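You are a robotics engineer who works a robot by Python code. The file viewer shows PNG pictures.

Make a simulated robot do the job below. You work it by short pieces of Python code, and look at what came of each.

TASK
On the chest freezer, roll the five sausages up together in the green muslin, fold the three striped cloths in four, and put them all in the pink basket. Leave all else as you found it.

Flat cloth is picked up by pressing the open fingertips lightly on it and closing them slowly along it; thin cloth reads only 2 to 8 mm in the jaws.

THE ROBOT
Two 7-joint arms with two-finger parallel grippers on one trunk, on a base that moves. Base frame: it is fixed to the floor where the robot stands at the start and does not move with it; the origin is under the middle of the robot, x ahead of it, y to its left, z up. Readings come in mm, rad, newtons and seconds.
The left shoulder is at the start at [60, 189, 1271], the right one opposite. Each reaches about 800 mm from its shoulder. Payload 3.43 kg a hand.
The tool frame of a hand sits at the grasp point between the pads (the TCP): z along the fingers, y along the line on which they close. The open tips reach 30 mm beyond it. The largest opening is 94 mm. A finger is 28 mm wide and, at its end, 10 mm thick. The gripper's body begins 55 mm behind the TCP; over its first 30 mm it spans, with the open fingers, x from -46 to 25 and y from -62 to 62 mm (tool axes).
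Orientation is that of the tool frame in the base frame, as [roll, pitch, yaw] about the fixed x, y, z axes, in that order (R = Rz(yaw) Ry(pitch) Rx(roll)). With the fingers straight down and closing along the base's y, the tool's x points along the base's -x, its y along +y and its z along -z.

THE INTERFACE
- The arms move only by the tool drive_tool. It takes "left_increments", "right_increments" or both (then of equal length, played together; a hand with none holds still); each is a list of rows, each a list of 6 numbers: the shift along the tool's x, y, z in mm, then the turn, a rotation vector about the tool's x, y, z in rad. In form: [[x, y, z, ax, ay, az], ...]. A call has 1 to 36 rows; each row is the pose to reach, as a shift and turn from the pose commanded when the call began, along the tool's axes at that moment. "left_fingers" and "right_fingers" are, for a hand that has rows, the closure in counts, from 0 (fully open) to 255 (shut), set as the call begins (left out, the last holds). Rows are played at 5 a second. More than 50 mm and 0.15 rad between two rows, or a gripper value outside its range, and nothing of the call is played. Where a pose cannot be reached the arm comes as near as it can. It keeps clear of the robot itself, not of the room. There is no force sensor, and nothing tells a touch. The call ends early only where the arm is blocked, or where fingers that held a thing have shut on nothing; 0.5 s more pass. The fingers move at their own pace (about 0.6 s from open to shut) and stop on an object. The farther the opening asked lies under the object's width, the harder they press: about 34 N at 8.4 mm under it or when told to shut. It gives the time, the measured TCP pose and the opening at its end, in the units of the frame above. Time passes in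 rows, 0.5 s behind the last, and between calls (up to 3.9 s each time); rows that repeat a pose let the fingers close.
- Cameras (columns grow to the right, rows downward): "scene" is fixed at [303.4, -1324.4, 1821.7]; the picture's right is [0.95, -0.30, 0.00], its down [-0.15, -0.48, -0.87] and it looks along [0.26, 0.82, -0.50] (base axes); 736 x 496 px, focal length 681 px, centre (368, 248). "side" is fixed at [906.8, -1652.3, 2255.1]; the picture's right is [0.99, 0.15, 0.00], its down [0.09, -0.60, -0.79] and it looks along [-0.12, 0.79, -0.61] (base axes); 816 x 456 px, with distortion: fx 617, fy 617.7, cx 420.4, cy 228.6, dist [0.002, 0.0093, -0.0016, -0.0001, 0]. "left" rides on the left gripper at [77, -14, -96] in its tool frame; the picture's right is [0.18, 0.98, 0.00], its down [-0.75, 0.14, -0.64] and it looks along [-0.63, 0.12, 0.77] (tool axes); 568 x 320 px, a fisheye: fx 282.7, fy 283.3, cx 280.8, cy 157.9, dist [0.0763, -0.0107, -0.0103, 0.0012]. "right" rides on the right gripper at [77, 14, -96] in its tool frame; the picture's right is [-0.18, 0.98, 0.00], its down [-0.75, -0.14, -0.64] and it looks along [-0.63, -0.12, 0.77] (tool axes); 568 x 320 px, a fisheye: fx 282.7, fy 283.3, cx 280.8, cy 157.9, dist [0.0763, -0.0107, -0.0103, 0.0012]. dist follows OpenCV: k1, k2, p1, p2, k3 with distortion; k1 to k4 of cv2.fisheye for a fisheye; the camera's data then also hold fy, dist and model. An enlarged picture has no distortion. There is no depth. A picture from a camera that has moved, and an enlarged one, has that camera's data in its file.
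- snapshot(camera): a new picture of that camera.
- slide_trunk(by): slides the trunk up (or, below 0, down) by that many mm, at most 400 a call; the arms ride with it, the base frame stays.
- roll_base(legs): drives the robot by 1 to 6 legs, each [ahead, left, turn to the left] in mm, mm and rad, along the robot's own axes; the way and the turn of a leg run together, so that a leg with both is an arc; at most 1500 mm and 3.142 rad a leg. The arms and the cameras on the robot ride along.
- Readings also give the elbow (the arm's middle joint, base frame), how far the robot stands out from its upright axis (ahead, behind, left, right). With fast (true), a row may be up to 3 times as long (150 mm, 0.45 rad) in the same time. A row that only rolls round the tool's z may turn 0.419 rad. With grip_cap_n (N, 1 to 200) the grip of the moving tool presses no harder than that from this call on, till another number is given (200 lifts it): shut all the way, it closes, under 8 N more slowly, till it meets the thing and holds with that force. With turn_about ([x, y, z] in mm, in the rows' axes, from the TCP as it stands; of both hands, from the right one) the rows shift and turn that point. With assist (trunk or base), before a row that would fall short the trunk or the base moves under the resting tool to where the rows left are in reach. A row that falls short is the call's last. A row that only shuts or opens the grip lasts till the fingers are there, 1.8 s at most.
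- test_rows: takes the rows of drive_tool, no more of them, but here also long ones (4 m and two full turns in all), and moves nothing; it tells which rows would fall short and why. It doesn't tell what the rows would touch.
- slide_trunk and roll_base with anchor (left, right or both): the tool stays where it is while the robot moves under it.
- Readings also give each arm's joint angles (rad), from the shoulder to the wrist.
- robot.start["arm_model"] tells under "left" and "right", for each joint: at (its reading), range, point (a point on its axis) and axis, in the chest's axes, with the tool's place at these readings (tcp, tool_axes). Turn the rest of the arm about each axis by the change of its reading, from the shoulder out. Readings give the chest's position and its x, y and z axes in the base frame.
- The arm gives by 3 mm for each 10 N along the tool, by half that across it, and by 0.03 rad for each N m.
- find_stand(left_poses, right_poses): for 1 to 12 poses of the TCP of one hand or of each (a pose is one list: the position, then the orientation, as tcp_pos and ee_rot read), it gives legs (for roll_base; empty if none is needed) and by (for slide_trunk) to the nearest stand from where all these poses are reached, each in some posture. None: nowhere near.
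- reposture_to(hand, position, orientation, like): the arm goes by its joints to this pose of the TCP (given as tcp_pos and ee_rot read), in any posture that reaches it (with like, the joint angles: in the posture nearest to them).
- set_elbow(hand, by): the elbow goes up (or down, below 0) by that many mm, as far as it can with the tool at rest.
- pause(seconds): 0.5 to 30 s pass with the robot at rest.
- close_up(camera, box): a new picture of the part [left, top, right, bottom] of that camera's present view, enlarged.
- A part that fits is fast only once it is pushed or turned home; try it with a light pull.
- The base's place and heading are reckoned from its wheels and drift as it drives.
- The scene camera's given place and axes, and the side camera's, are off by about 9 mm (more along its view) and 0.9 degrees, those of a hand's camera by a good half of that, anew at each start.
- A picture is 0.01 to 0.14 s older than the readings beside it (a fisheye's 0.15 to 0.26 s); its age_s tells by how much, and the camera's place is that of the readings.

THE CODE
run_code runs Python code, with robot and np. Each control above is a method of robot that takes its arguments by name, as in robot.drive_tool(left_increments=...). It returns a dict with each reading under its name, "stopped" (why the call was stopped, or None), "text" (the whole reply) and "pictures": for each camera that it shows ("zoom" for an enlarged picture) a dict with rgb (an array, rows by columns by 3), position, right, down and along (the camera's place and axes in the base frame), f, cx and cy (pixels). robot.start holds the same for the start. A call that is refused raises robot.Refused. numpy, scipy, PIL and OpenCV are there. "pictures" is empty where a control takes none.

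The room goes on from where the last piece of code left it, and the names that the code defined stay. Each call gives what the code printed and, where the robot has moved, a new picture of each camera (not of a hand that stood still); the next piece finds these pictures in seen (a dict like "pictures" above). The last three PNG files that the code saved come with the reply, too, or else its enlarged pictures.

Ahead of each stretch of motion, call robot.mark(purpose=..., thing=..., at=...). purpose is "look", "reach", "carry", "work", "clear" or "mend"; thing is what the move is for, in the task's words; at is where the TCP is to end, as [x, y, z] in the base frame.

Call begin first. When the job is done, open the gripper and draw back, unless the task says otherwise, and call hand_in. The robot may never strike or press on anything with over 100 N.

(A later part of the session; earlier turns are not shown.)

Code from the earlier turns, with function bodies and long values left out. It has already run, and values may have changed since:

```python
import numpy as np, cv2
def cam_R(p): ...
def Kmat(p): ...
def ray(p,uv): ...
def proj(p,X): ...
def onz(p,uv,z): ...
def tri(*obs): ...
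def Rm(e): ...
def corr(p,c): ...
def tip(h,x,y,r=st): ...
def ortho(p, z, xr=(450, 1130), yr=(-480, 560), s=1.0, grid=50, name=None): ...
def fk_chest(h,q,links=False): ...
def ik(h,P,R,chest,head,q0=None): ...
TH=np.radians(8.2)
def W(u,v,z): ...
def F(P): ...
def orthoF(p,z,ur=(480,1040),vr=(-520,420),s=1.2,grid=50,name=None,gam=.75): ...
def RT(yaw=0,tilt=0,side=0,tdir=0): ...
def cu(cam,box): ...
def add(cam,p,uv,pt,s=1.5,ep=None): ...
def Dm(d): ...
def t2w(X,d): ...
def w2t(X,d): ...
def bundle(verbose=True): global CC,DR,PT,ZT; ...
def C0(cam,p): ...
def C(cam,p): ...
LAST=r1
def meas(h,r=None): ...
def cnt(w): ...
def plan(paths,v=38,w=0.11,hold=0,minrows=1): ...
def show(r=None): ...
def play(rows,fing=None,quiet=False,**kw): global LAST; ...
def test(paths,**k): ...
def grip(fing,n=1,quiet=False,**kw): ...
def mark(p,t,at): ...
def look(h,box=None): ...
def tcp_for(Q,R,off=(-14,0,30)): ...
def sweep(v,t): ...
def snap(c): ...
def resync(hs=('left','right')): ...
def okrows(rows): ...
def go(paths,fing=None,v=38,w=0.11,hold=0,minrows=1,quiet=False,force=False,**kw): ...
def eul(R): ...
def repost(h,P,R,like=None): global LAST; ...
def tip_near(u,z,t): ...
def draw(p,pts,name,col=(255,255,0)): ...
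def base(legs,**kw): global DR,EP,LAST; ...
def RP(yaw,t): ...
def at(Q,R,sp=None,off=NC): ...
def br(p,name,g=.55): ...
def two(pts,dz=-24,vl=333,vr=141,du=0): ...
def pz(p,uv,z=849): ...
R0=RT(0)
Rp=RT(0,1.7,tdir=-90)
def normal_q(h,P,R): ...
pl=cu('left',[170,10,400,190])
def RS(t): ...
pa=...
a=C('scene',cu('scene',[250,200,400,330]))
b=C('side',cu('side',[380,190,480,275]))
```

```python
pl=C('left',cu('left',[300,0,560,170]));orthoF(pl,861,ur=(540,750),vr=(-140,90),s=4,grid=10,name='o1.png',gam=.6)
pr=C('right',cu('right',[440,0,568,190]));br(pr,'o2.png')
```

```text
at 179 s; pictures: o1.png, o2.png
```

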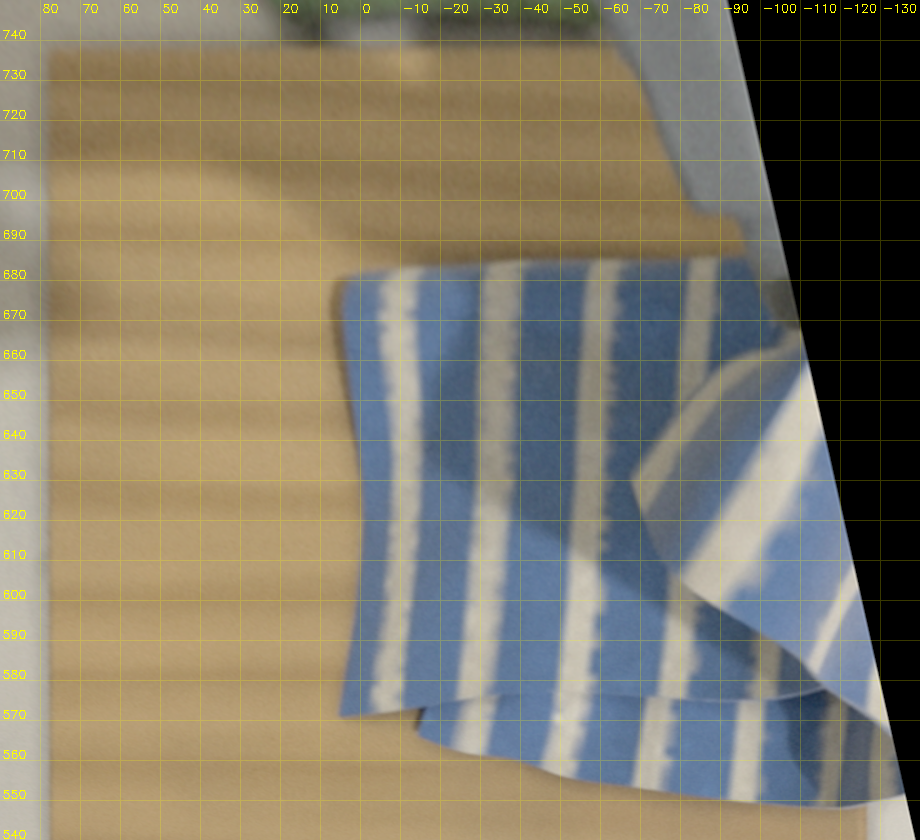

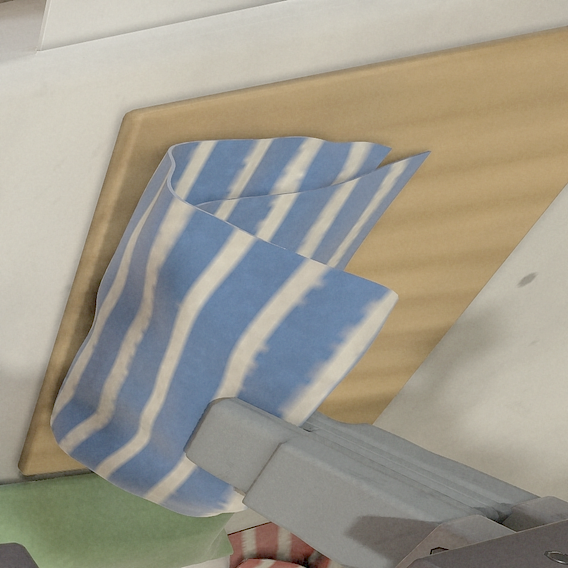

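```python
pa={'left':[((628,-85,955),RS(9),18),((620,-52,922),RS(6),14),((618,-48,893),RS(1),9)]}
mark('work','blue striped cloth',pa['left'][-1][0])
go(pa)
pl=cu('left',[150,0,450,190]);br(pl,'o1.png')
pr=C('right',cu('right',[440,0,568,190]));br(pr,'o2.png')
```

```text
left F [619.1 -48.  893. ] cmd-err [1.1 0.  0. ] rot [0.004, 0.001, 0.0] w 3.5 q [-0.76, 1.28, -0.01, 1.45, 0.03, 0.4, 0.74]
right F [ 560.3 -330.7 1039.2] cmd-err [ 0.3 -0.7 -0.8] rot [0.004, 0.0, 0.002] w 30.1 q [0.69, 0.37, 0.63, 1.73, 0.01, 0.42, -0.7]
t 181.8 stopped None chest z 1273.4
at 182 s; pictures: scene, left, side, o1.png, o2.png
```

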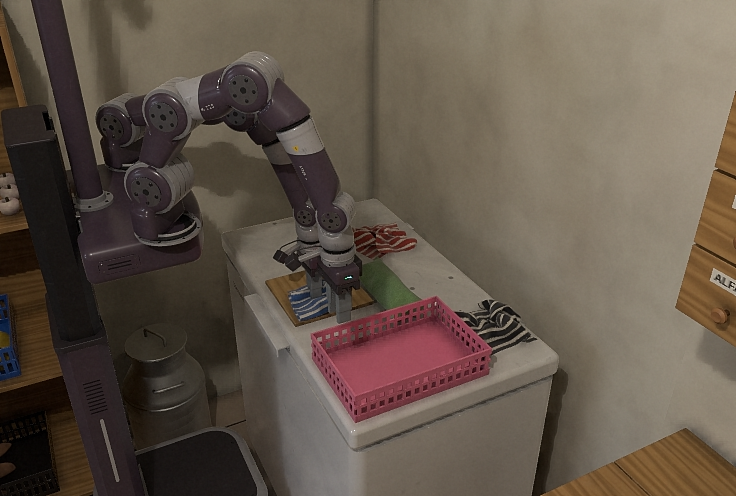

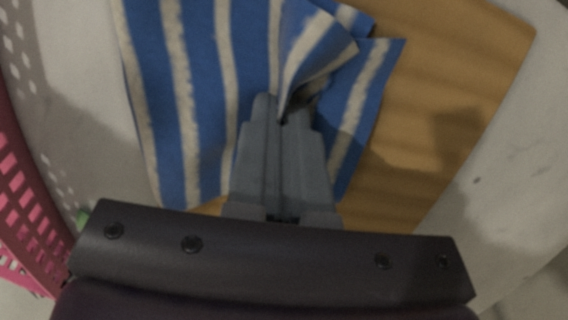

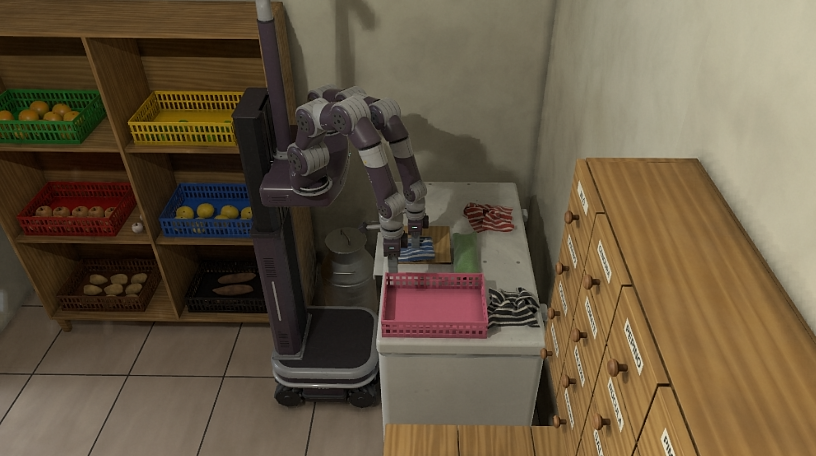

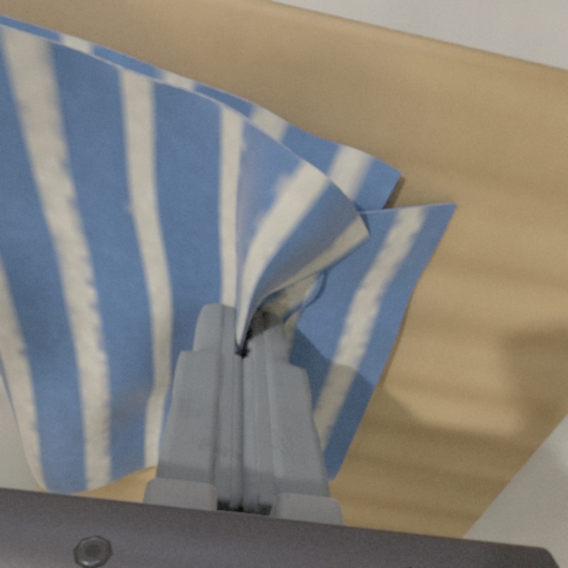

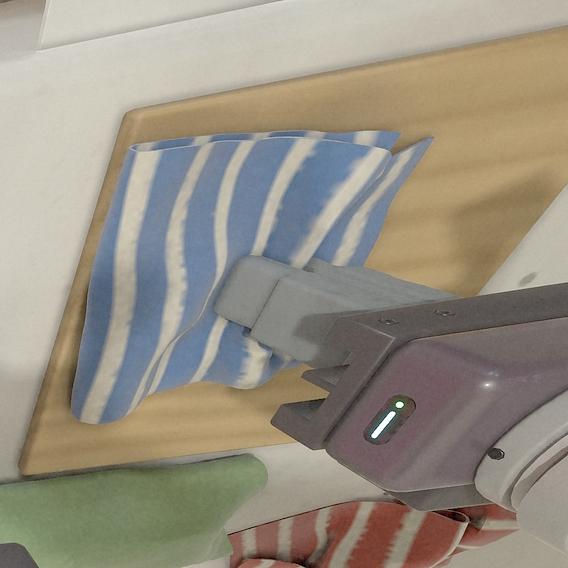

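```python
mark('clear','blue striped cloth',(620,60,1000))
go({'left':[((618,-47,889.5),RS(1),4)]},quiet=True);show()
go({'left':[((618,-24,889.5),RS(1),9)]},fing={'left':44},quiet=True);show()
go({'left':[((618,-20,915),RS(1),14),((625,70,1000),RT(0,5))]},quiet=True)
a=C('scene',cu('scene',[260,240,380,330]));b=C('side',cu('side',[385,215,465,275]))
br(a,'o1.png');br(b,'o2.png')
pl=C('left',cu('left',[0,0,260,170]));orthoF(pl,865,ur=(530,720),vr=(-140,50),s=4,grid=10,name='o3.png',gam=.6);
```

```text
left F [618.6 -47.5 891.8] cmd-err [ 0.6 -0.5  2.3] rot [0.004, 0.001, 0.0] w 3.5 q [-0.76, 1.28, -0.01, 1.45, 0.03, 0.4, 0.73]
right F [ 559.6 -330.9 1039.5] cmd-err [-0.4 -0.9 -0.5] rot [0.004, 0.0, 0.002] w 30.1 q [0.69, 0.37, 0.63, 1.73, 0.01, 0.42, -0.7]
t 182.8 stopped None chest z 1273.6
left F [618.7 -24.3 892.2] cmd-err [ 0.7 -0.3  2.7] rot [0.004, 0.001, -0.002] w 43.2 q [-0.72, 1.24, 0.02, 1.52, 0.04, 0.35, 0.69]
right F [ 559.7 -330.9 1039.4] cmd-err [-0.3 -0.9 -0.6] rot [0.004, 0.0, 0.002] w 30.1 q [0.69, 0.37, 0.63, 1.73, 0.01, 0.42, -0.7]
t 183.9 stopped None chest z 1273.5
at 186 s; pictures: scene, left, side, o1.png, o2.png, o3.png
```

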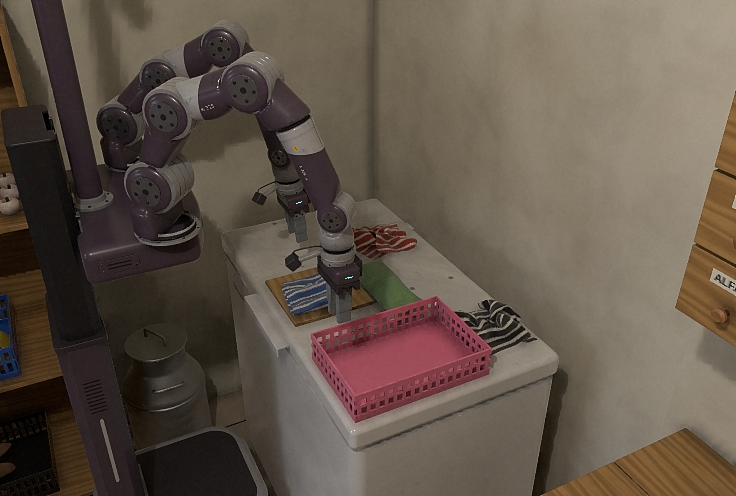

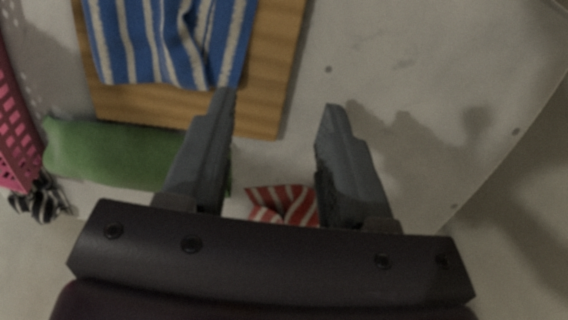

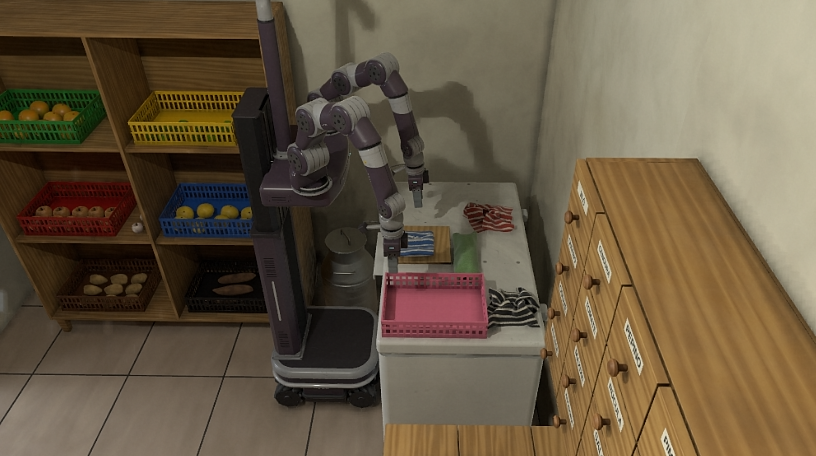

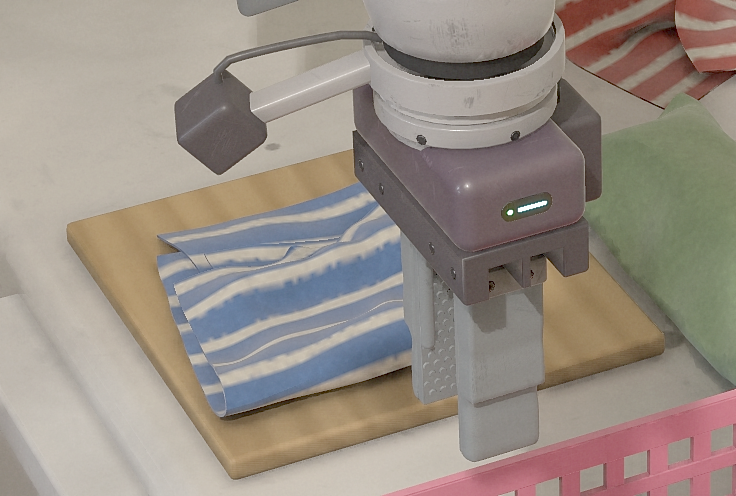

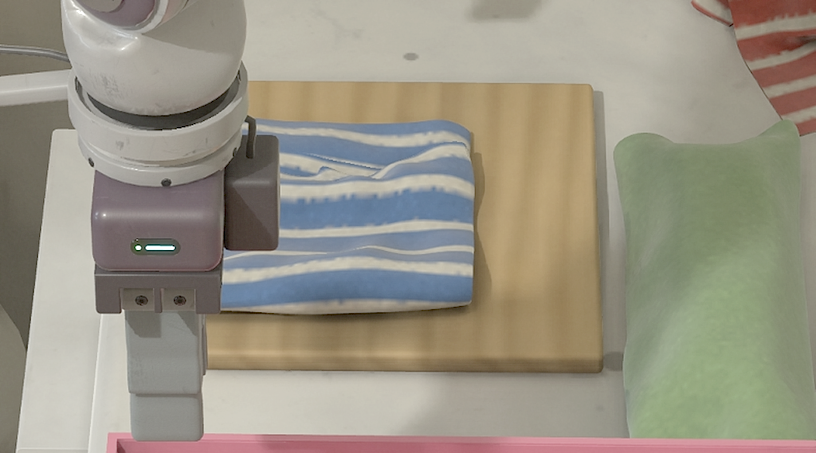

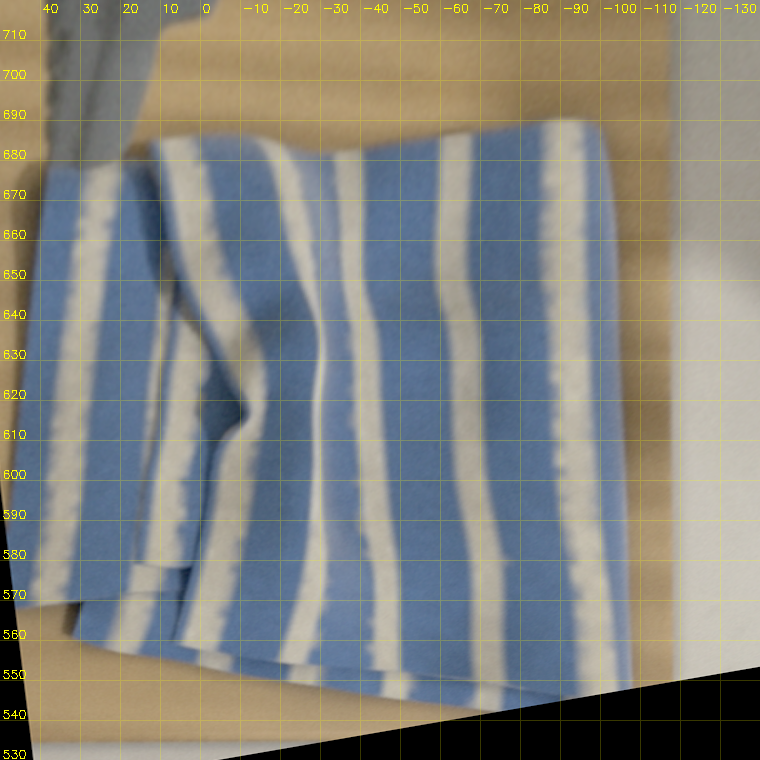

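```python
mark('mend','blue striped cloth',(618,-21,893.5))
go({'left':[((618,-15,935),RT(0)),((618,-21,908),RT(0),16),((618,-21,893.3),RT(0),7)]},fing={'left':44},quiet=True);show()
pl=cu('left',[170,10,400,190]);br(pl,'o1.png')
go({'left':[((618,-21,893.3),RT(0))]},fing={'left':0},grip_cap_n=14,hold=4)
pl=cu('left',[170,10,400,190]);br(pl,'o2.png')
```

```text
left F [618.  -20.  893.7] cmd-err [-0.   1.   0.4] rot [0.002, -0.0, -0.002] w 43.5 q [-0.72, 1.22, 0.06, 1.5, -0.0, 0.35, 0.73]
right F [ 559.9 -330.9 1039.4] cmd-err [-0.1 -0.9 -0.6] rot [0.004, 0.0, 0.002] w 30.1 q [0.69, 0.37, 0.63, 1.73, 0.01, 0.42, -0.7]
t 187.8 stopped None chest z 1273.5
left F [618.  -20.9 894.5] cmd-err [0.  0.1 1.2] rot [-0.004, -0.003, -0.004] w 3.5 q [-0.72, 1.21, 0.07, 1.51, 0.0, 0.35, 0.72]
right F [ 559.9 -330.8 1039.4] cmd-err [-0.1 -0.8 -0.6] rot [0.004, 0.0, 0.002] w 30.1 q [0.69, 0.37, 0.63, 1.73, 0.01, 0.42, -0.7]
t 191.1 stopped None chest z 1273.5
at 191 s; pictures: scene, left, side, o1.png, o2.png
```

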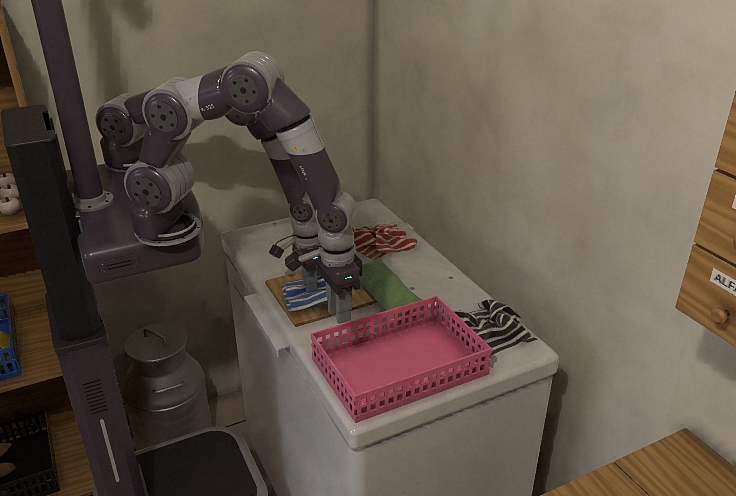

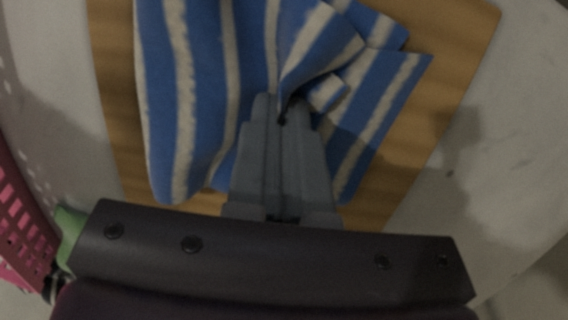

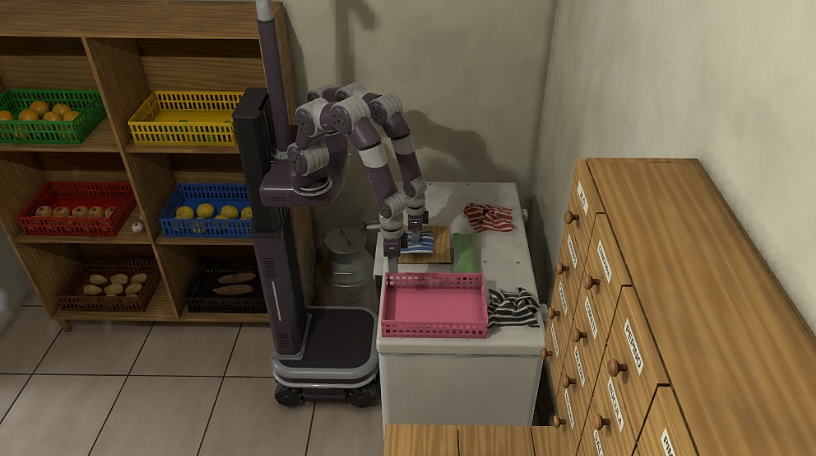

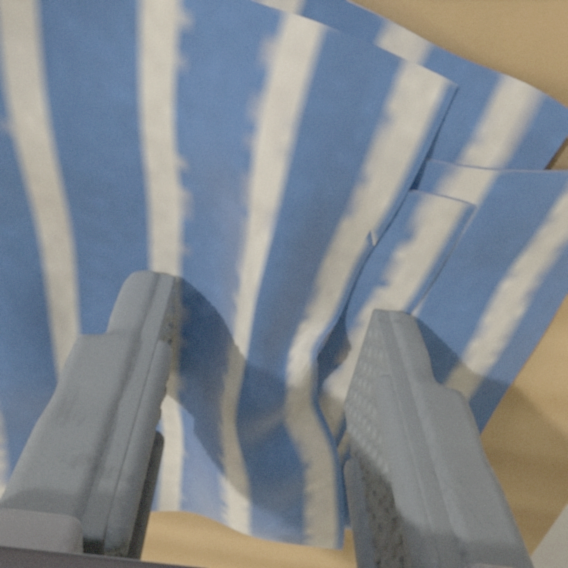

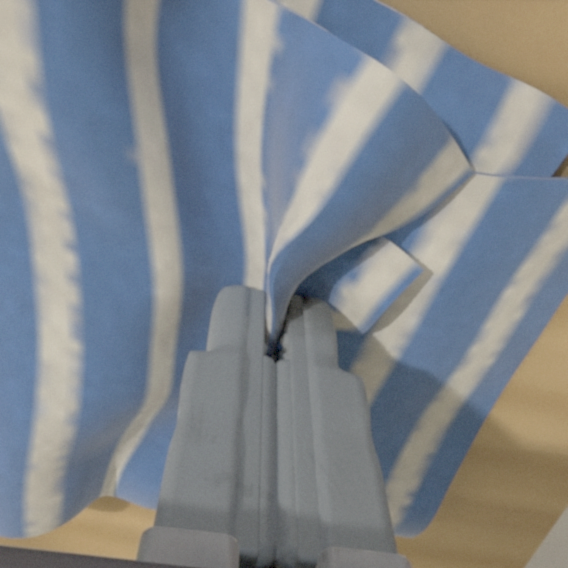

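```python
show()
assert 2.5<LAST['left_width']<5
mark('mend','blue striped cloth',(617,-5,898))
go({'left':[((618,-17,902),RT(0),6),((617,-5,898),RT(0),6)]},quiet=True)
mark('clear','blue striped cloth',(630,80,1000))
grip({'left':30},quiet=True)
go({'left':[((617,2,925),RT(0),14),((630,80,1000),RT(0,5))]})
a=C('scene',cu('scene',[260,240,380,330]));b=C('side',cu('side',[385,215,465,275]))
br(a,'o1.png');br(b,'o2.png')
pl=C('left',cu('left',[0,0,260,170]));orthoF(pl,865,ur=(530,720),vr=(-130,70),s=4,grid=10,name='o3.png',gam=.6);
```

```text
left F [618.  -20.9 894.5] cmd-err [0.  0.1 1.2] rot [-0.004, -0.003, -0.004] w 3.5 q [-0.72, 1.21, 0.07, 1.51, 0.0, 0.35, 0.72]
right F [ 559.9 -330.8 1039.4] cmd-err [-0.1 -0.8 -0.6] rot [0.004, 0.0, 0.002] w 30.1 q [0.69, 0.37, 0.63, 1.73, 0.01, 0.42, -0.7]
t 191.1 stopped None chest z 1273.5
left F [ 630.5   80.4 1000.9] cmd-err [0.5 0.4 0.9] rot [-0.001, 0.001, -0.004] w 29.4 q [-0.53, 0.78, 0.14, 1.91, -0.19, 0.23, 0.71]
right F [ 560.  -331.2 1039.2] cmd-err [-0.  -1.2 -0.8] rot [0.006, 0.0, 0.002] w 30.1 q [0.69, 0.37, 0.62, 1.73, 0.01, 0.42, -0.7]
t 195.3 stopped None chest z 1273.5
at 195 s; pictures: scene, left, side, o1.png, o2.png, o3.png
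```

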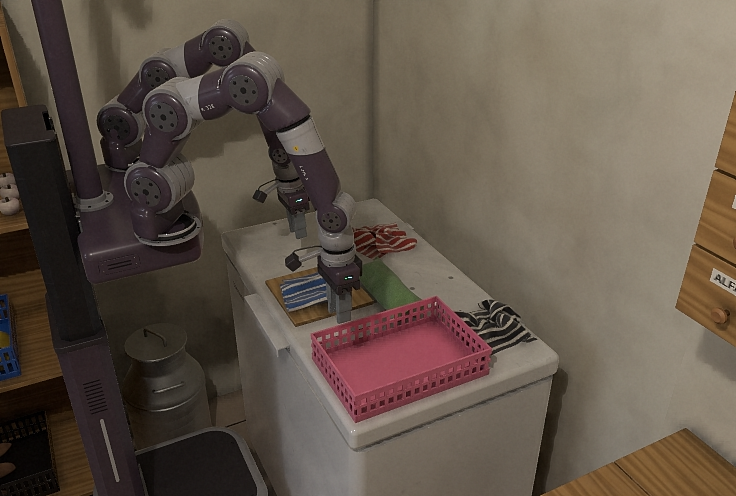

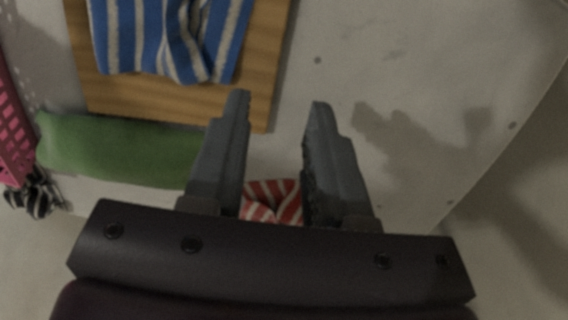

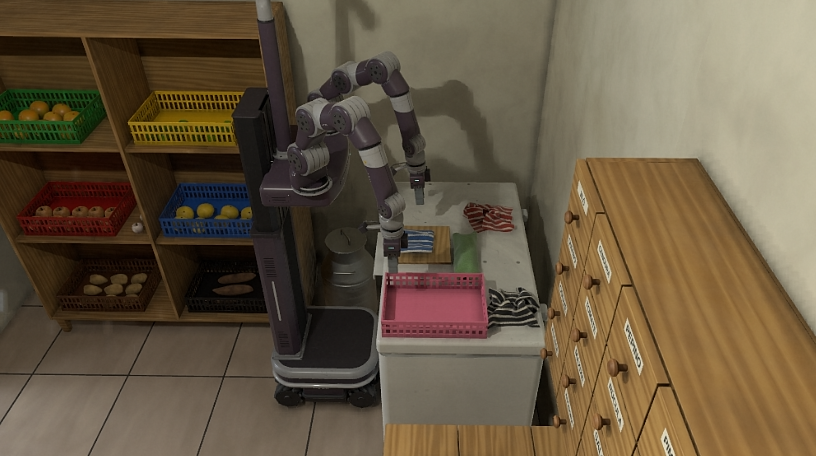

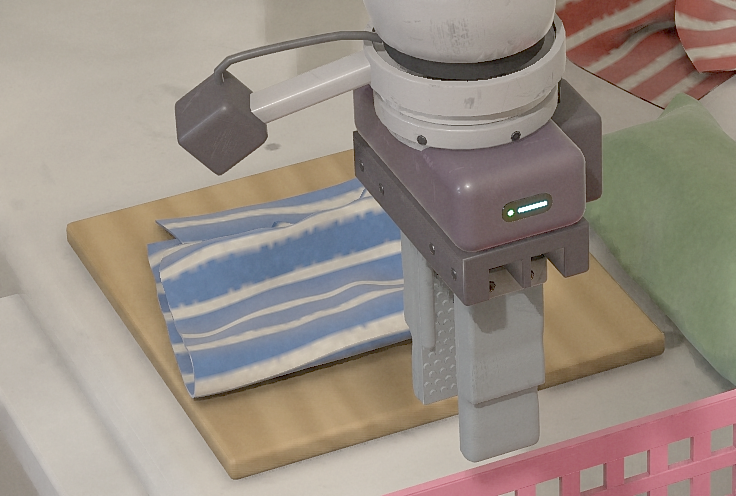

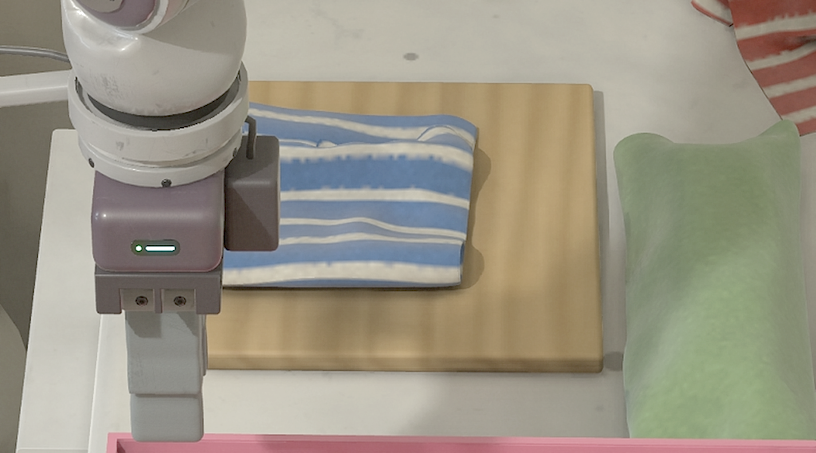

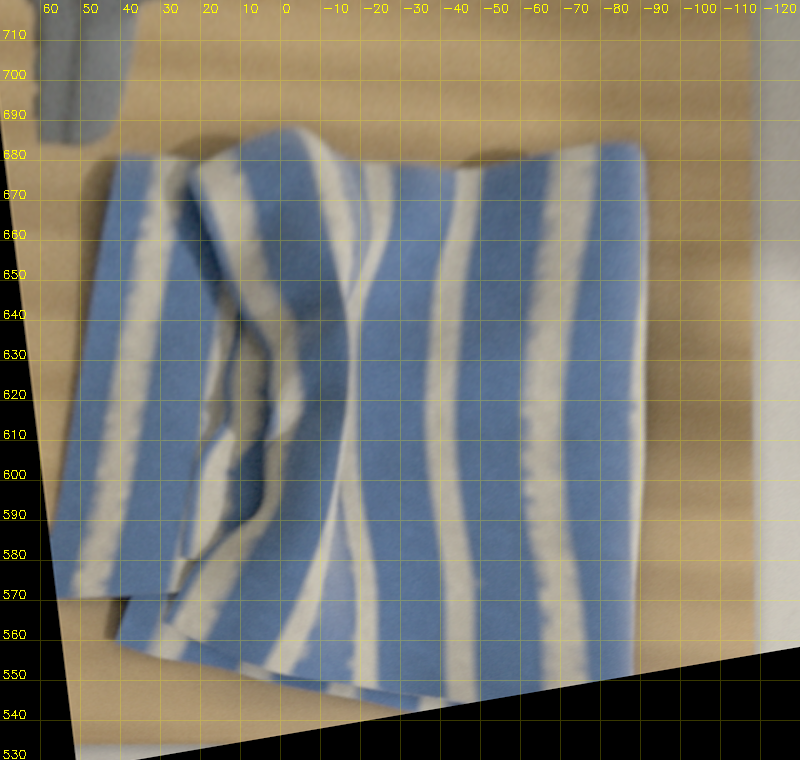

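```python
a=C('scene',cu('scene',[330,210,430,270]));b=C('side',cu('side',[452,192,528,240]))
br(a,'o1.png');br(b,'o2.png')
orthoF(b,849,ur=(770,1020),vr=(40,300),s=3,grid=20,name='o3.png',gam=.6);
```

```text
at 195 s; pictures: o1.png, o2.png, o3.png
```

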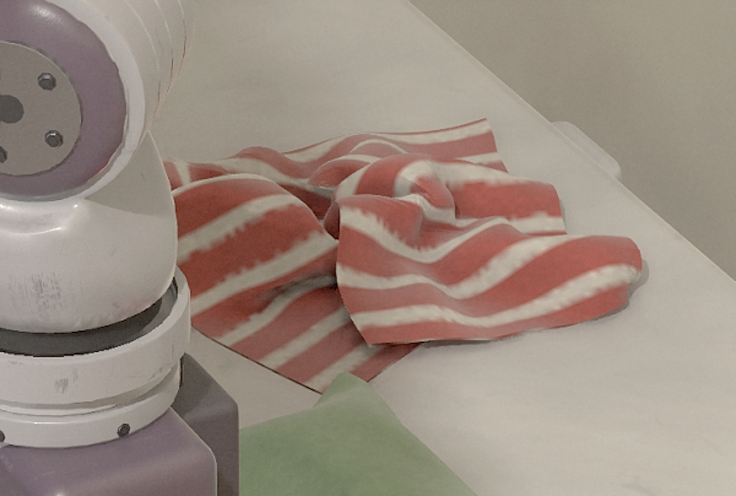

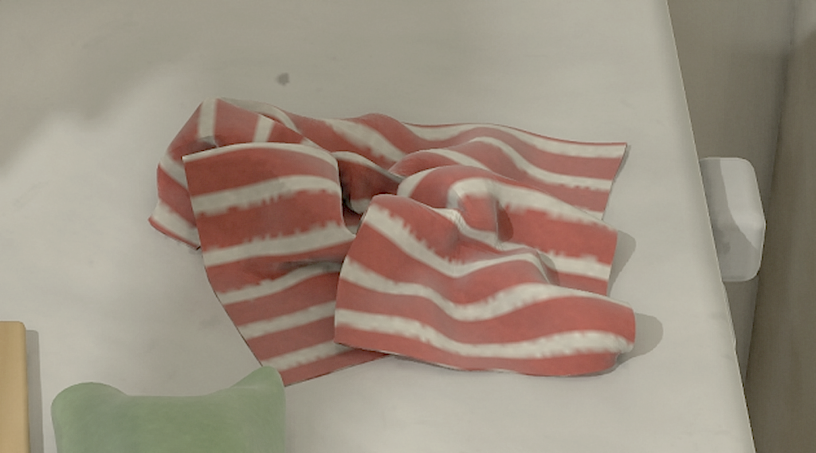

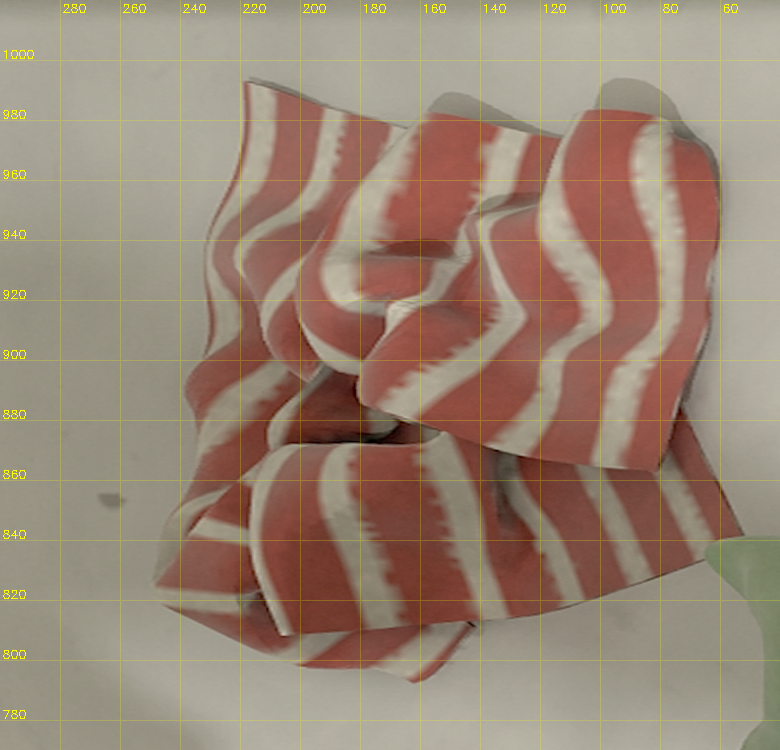

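```python
RA=RP(24,18)
pa={'right':[((640,-150,1030),RP(10,6)),((770,10,975),RP(20,15)),at((835,72,885),RA,25),at((840,75,866),RA,12)],
    'left':[((660,170,1010),RP(5,4)),((705,250,1010),RP(10,4)),((725,255,1000),RP(15,4)),((725,255,1000),RP(15,4))]}
mark('reach','corner of the red striped cloth',pa['right'][-1][0])
go(pa,fing={'right':33,'left':33})
pr=C('right',cu('right',[170,0,420,190]));orthoF(pr,849,ur=(790,900),vr=(20,150),s=6,grid=10,name='o1.png',gam=.55)
pl=C('left',cu('left',[60,0,320,190]));br(pl,'o2.png');orthoF(pl,849,ur=(760,880),vr=(110,260),s=5,grid=10,name='o3.png',gam=.55);
```

```text
left F [ 724.9  255.2 1000.5] cmd-err [-0.1  0.2  0.5] rot [-0.0, 0.002, -0.0] w 33.6 q [-0.04, 0.88, 0.09, 1.73, -0.06, 0.38, 0.36]
right F [843.4  76.3 899.5] cmd-err [-0.3 -0.4  0.6] rot [-0.002, 0.001, -0.001] w 33.0 q [-0.31, 1.32, 0.29, 0.79, 0.08, 0.43, -0.17]
t 200.2 stopped None chest z 1273.6
at 200 s; pictures: scene, right, left, side, o1.png, o2.png, o3.png
```

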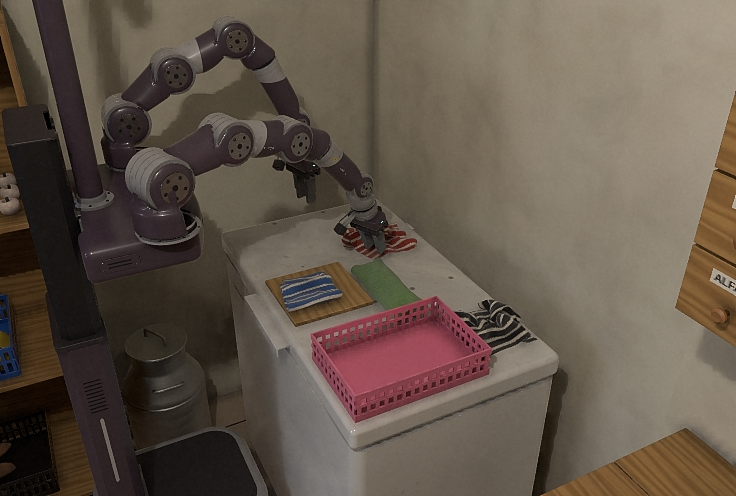

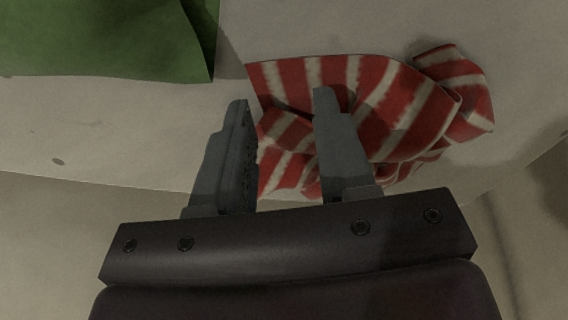

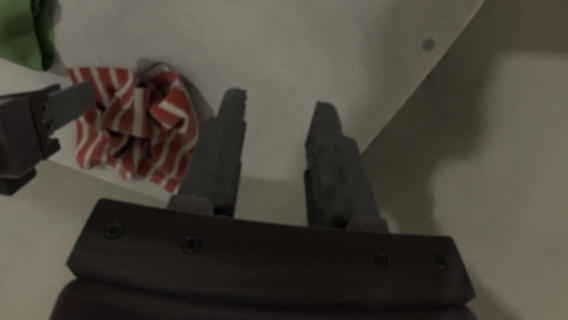

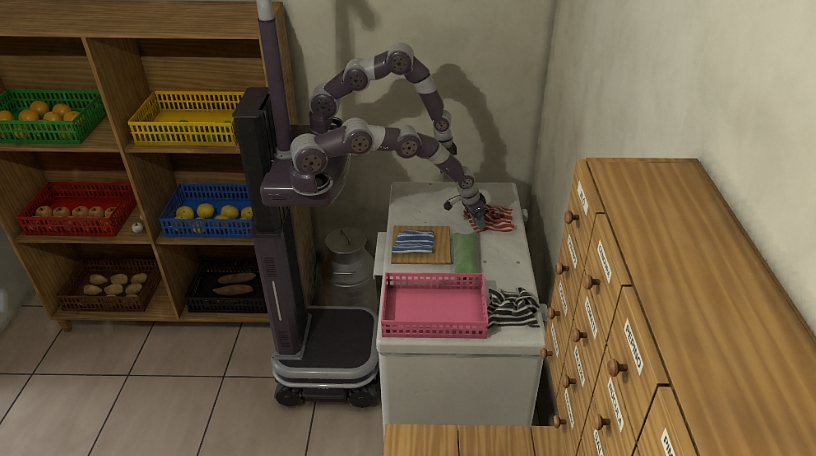

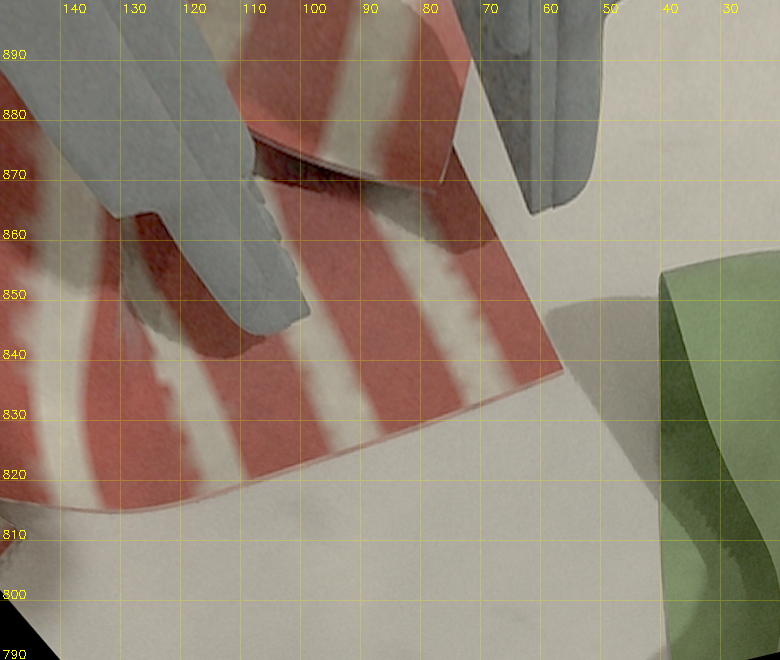

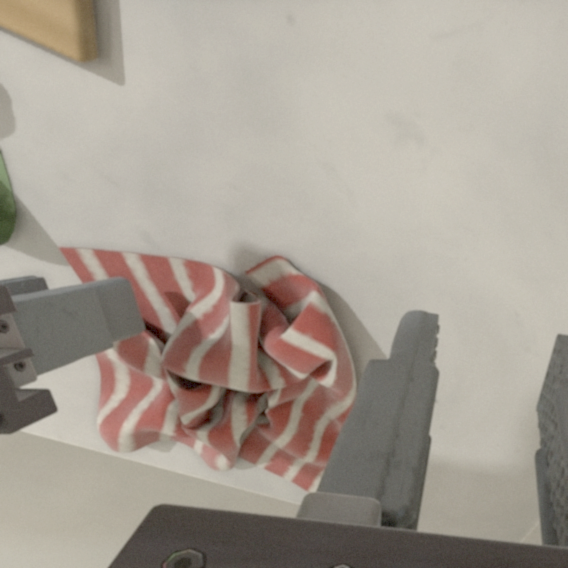

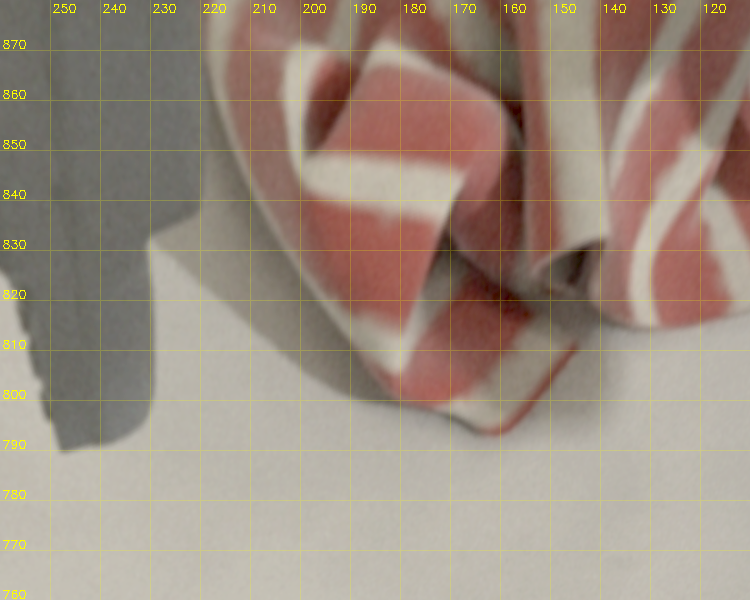

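```python
RA=RP(22,18)
go({'right':[at((838.5,78,855),RA,10),at((838.5,78,845),RA,5)]},quiet=True);show()
go({'right':[at((838.5,78,845),RA)]},fing={'right':0},grip_cap_n=14,hold=4)
pr=cu('right',[170,10,400,190]);br(pr,'o1.png')
```

```text
left F [ 724.2  255.3 1000.7] cmd-err [-0.8  0.3  0.7] rot [-0.001, -0.0, -0.0] w 33.6 q [-0.04, 0.88, 0.09, 1.73, -0.06, 0.38, 0.36]
right F [842.5  79.6 881.9] cmd-err [0.2 0.  4. ] rot [0.005, -0.002, 0.001] w 33.0 q [-0.32, 1.39, 0.27, 0.74, 0.06, 0.42, -0.12]
t 201.3 stopped None chest z 1273.9
left F [ 724.6  255.5 1000.6] cmd-err [-0.4  0.5  0.6] rot [-0.001, 0.002, 0.001] w 33.6 q [-0.04, 0.88, 0.09, 1.73, -0.06, 0.38, 0.36]
right F [843.2  79.6 882. ] cmd-err [0.9 0.  4.1] rot [0.003, -0.008, -0.004] w 2.6 q [-0.32, 1.39, 0.27, 0.74, 0.05, 0.42, -0.1]
t 204.3 stopped None chest z 1273.7
at 204 s; pictures: scene, right, side, o1.png
```

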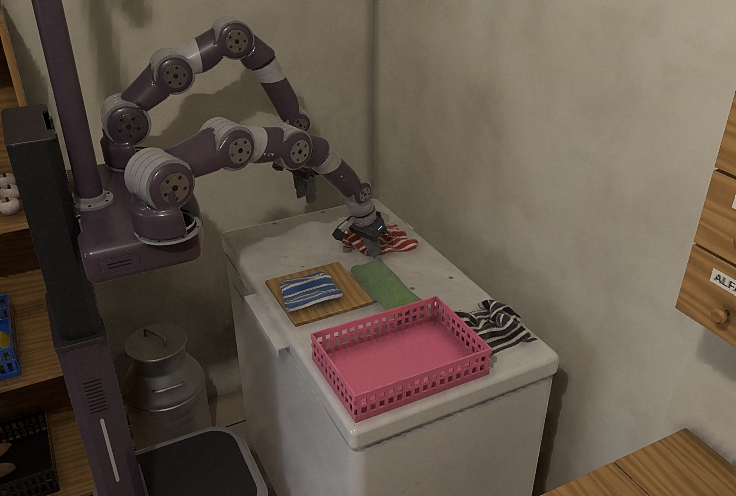

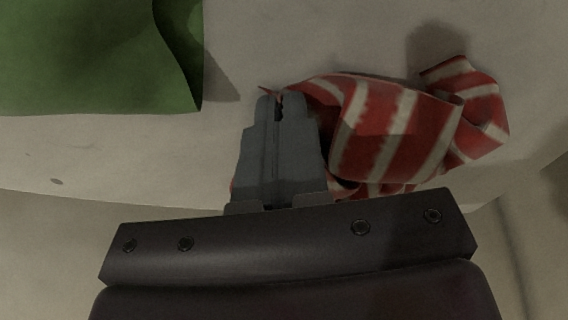

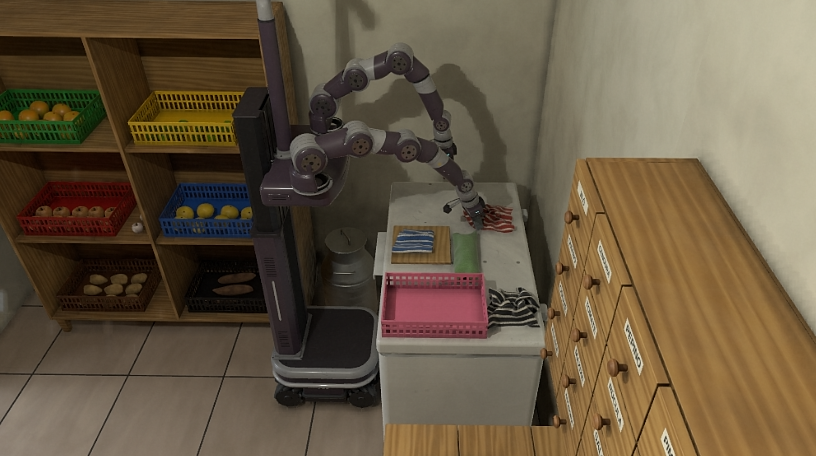

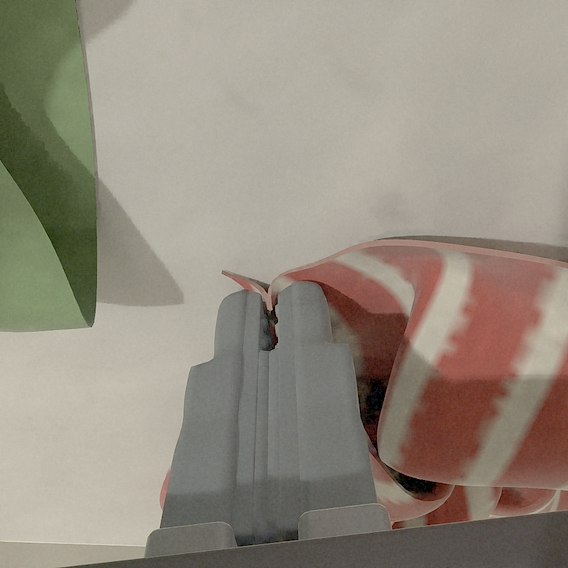

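```python
pa={'right':[at((832,85,905),RP(22,18),20),at((790,140,1040),RP(20,20)),at((725,235,1175),RP(15,27))],
    'left':[((680,330,1020),RP(10,3)),((610,420,1040),RP(0,0)),((590,440,1040),RP(0,0))]}
test(pa)
mark('work','red striped cloth',pa['right'][-1][0])
go(pa,grip_cap_n=25)
a=C('scene',cu('scene',[260,110,420,270]));b=C('side',cu('side',[405,95,525,235]))
br(a,'o1.png');br(b,'o2.png')
```

```text
13 rows: every row is in reach
left F [ 590.1  440.6 1039.5] cmd-err [ 0.1  0.6 -0.5] rot [-0.002, 0.001, 0.0] w 33.6 q [0.51, 0.61, 0.18, 2.04, 0.0, 0.31, -0.51]
right F [ 723.6  234.5 1208.9] cmd-err [-0.3 -0.2  0.8] rot [0.001, 0.002, 0.002] w 2.2 q [-0.74, 0.48, 0.35, 1.26, -0.35, 0.66, 0.71]
t 207.4 stopped None chest z 1273.6
at 207 s; pictures: scene, right, left, side, o1.png, o2.png
```

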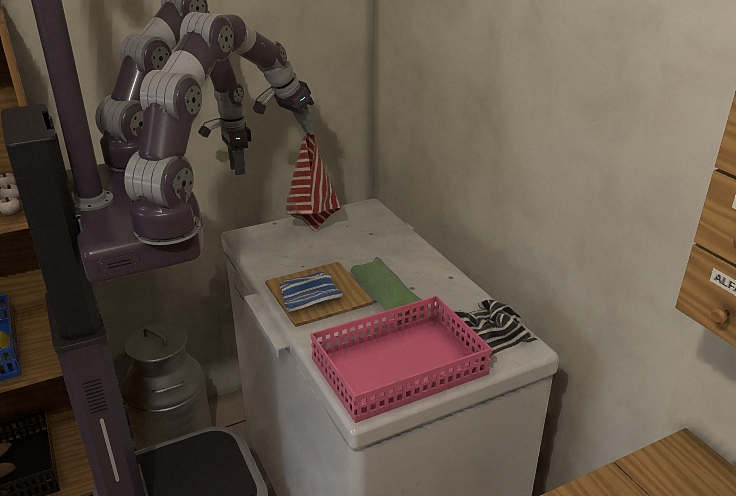

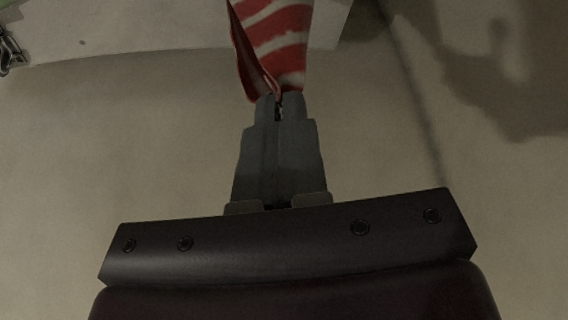

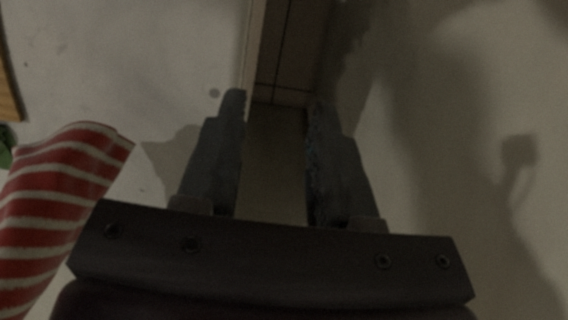

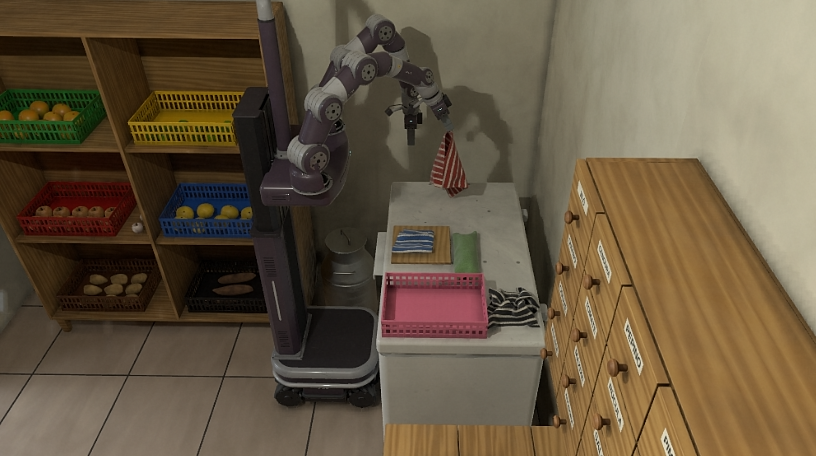

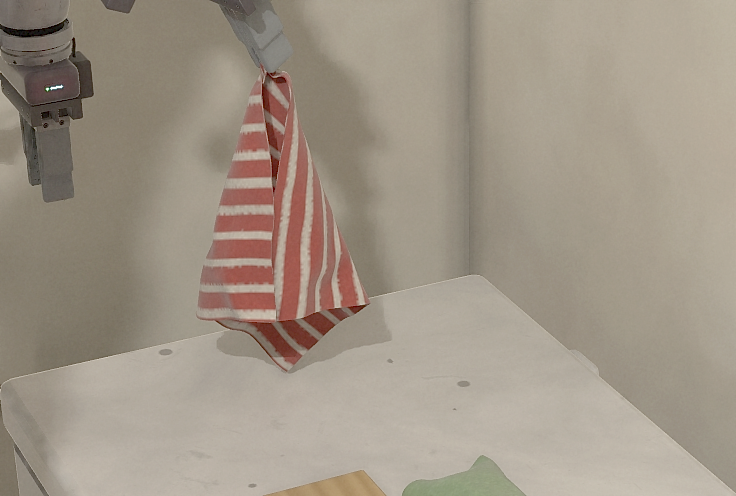

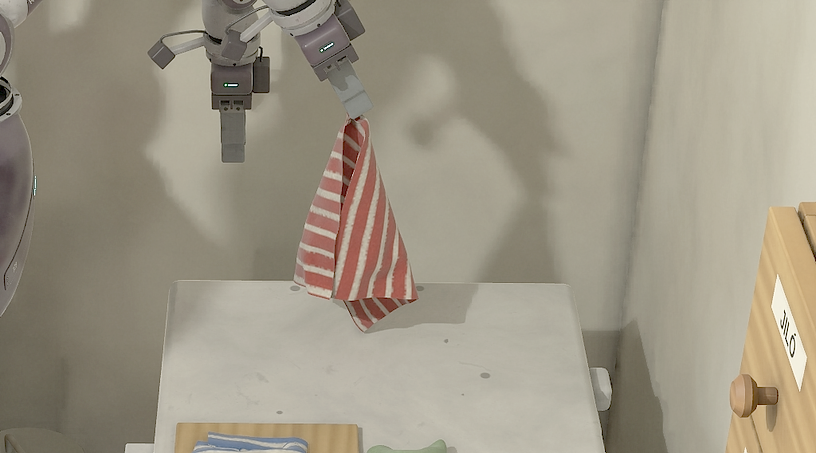

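```python
a=C('scene',cu('scene',[275,180,355,235]));b=C('side',cu('side',[422,160,478,200]))
br(a,'o1.png');br(b,'o2.png')
c=C('left',cu('left',[0,90,170,290]));br(c,'o3.png')
```

```text
at 212 s; pictures: o1.png, o2.png, o3.png
```

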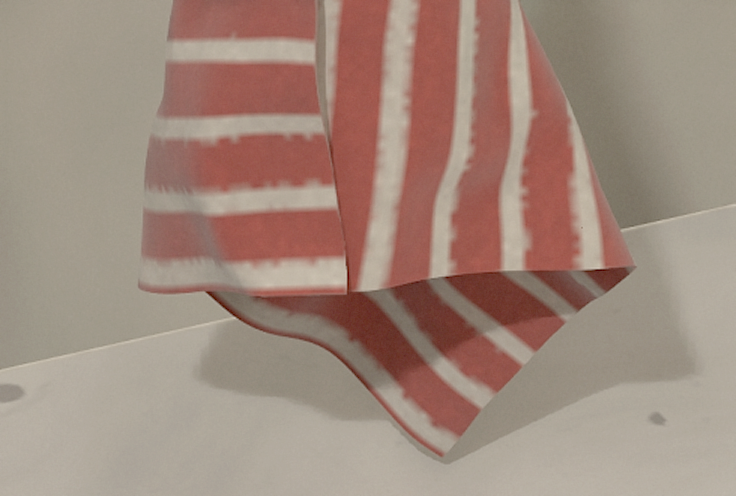

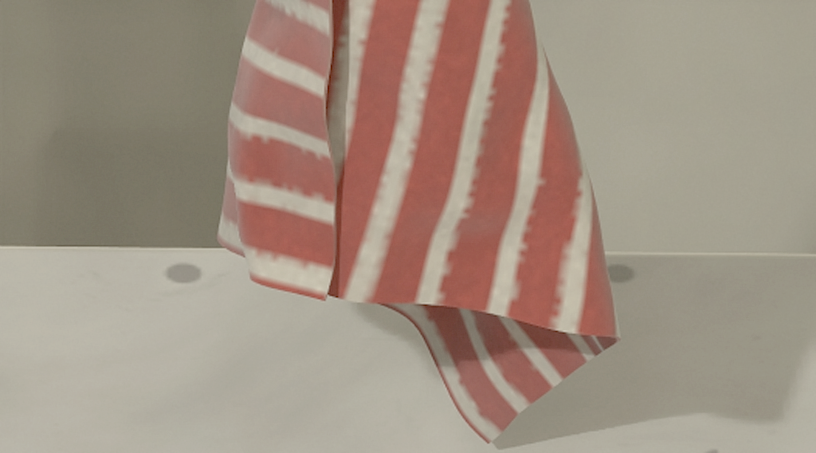

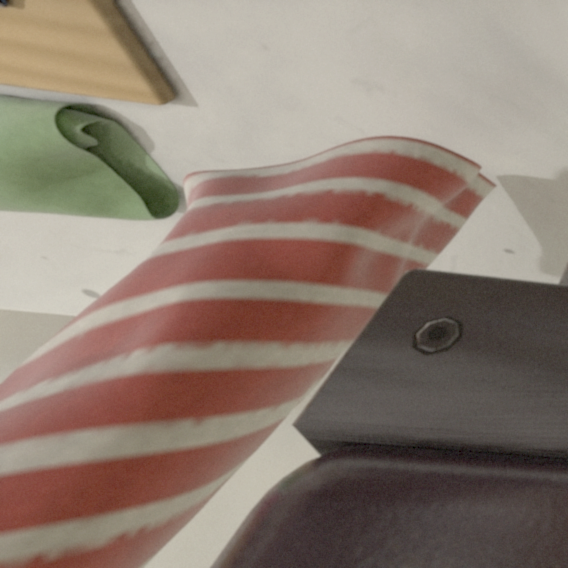

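```python
for n,u1,u2 in [('B',(347,293),(326,299)),('bend',(232,293),(250,283)),('leftmost',(138,288),(218,247)),('C',(443,457),(490,442)),('Dfar',(635,266),(620,339))]:
    X,e=tri((a,u1),(b,u2));print(n,F(X),e)
print(F(tri((c,(495,185)),(a,(443,457)))[0]),tri((c,(495,185)),(a,(443,457)))[1])
```

```text
B [714.8 190.3 961.8] [0.5, 0.5]
bend [689.2 217.5 952.7] [1.9, 1.9]
leftmost [678.7 272.5 931.2] [2.0, 2.0]
C [775.7 266.1 852. ] [0.3, 0.3]
Dfar [813.5 195.4 944.4] [0.5, 0.5]
[777.7 268.5 850.9] [1.1, 1.1]
at 212 s; pictures: none, as the robot has not moved
```

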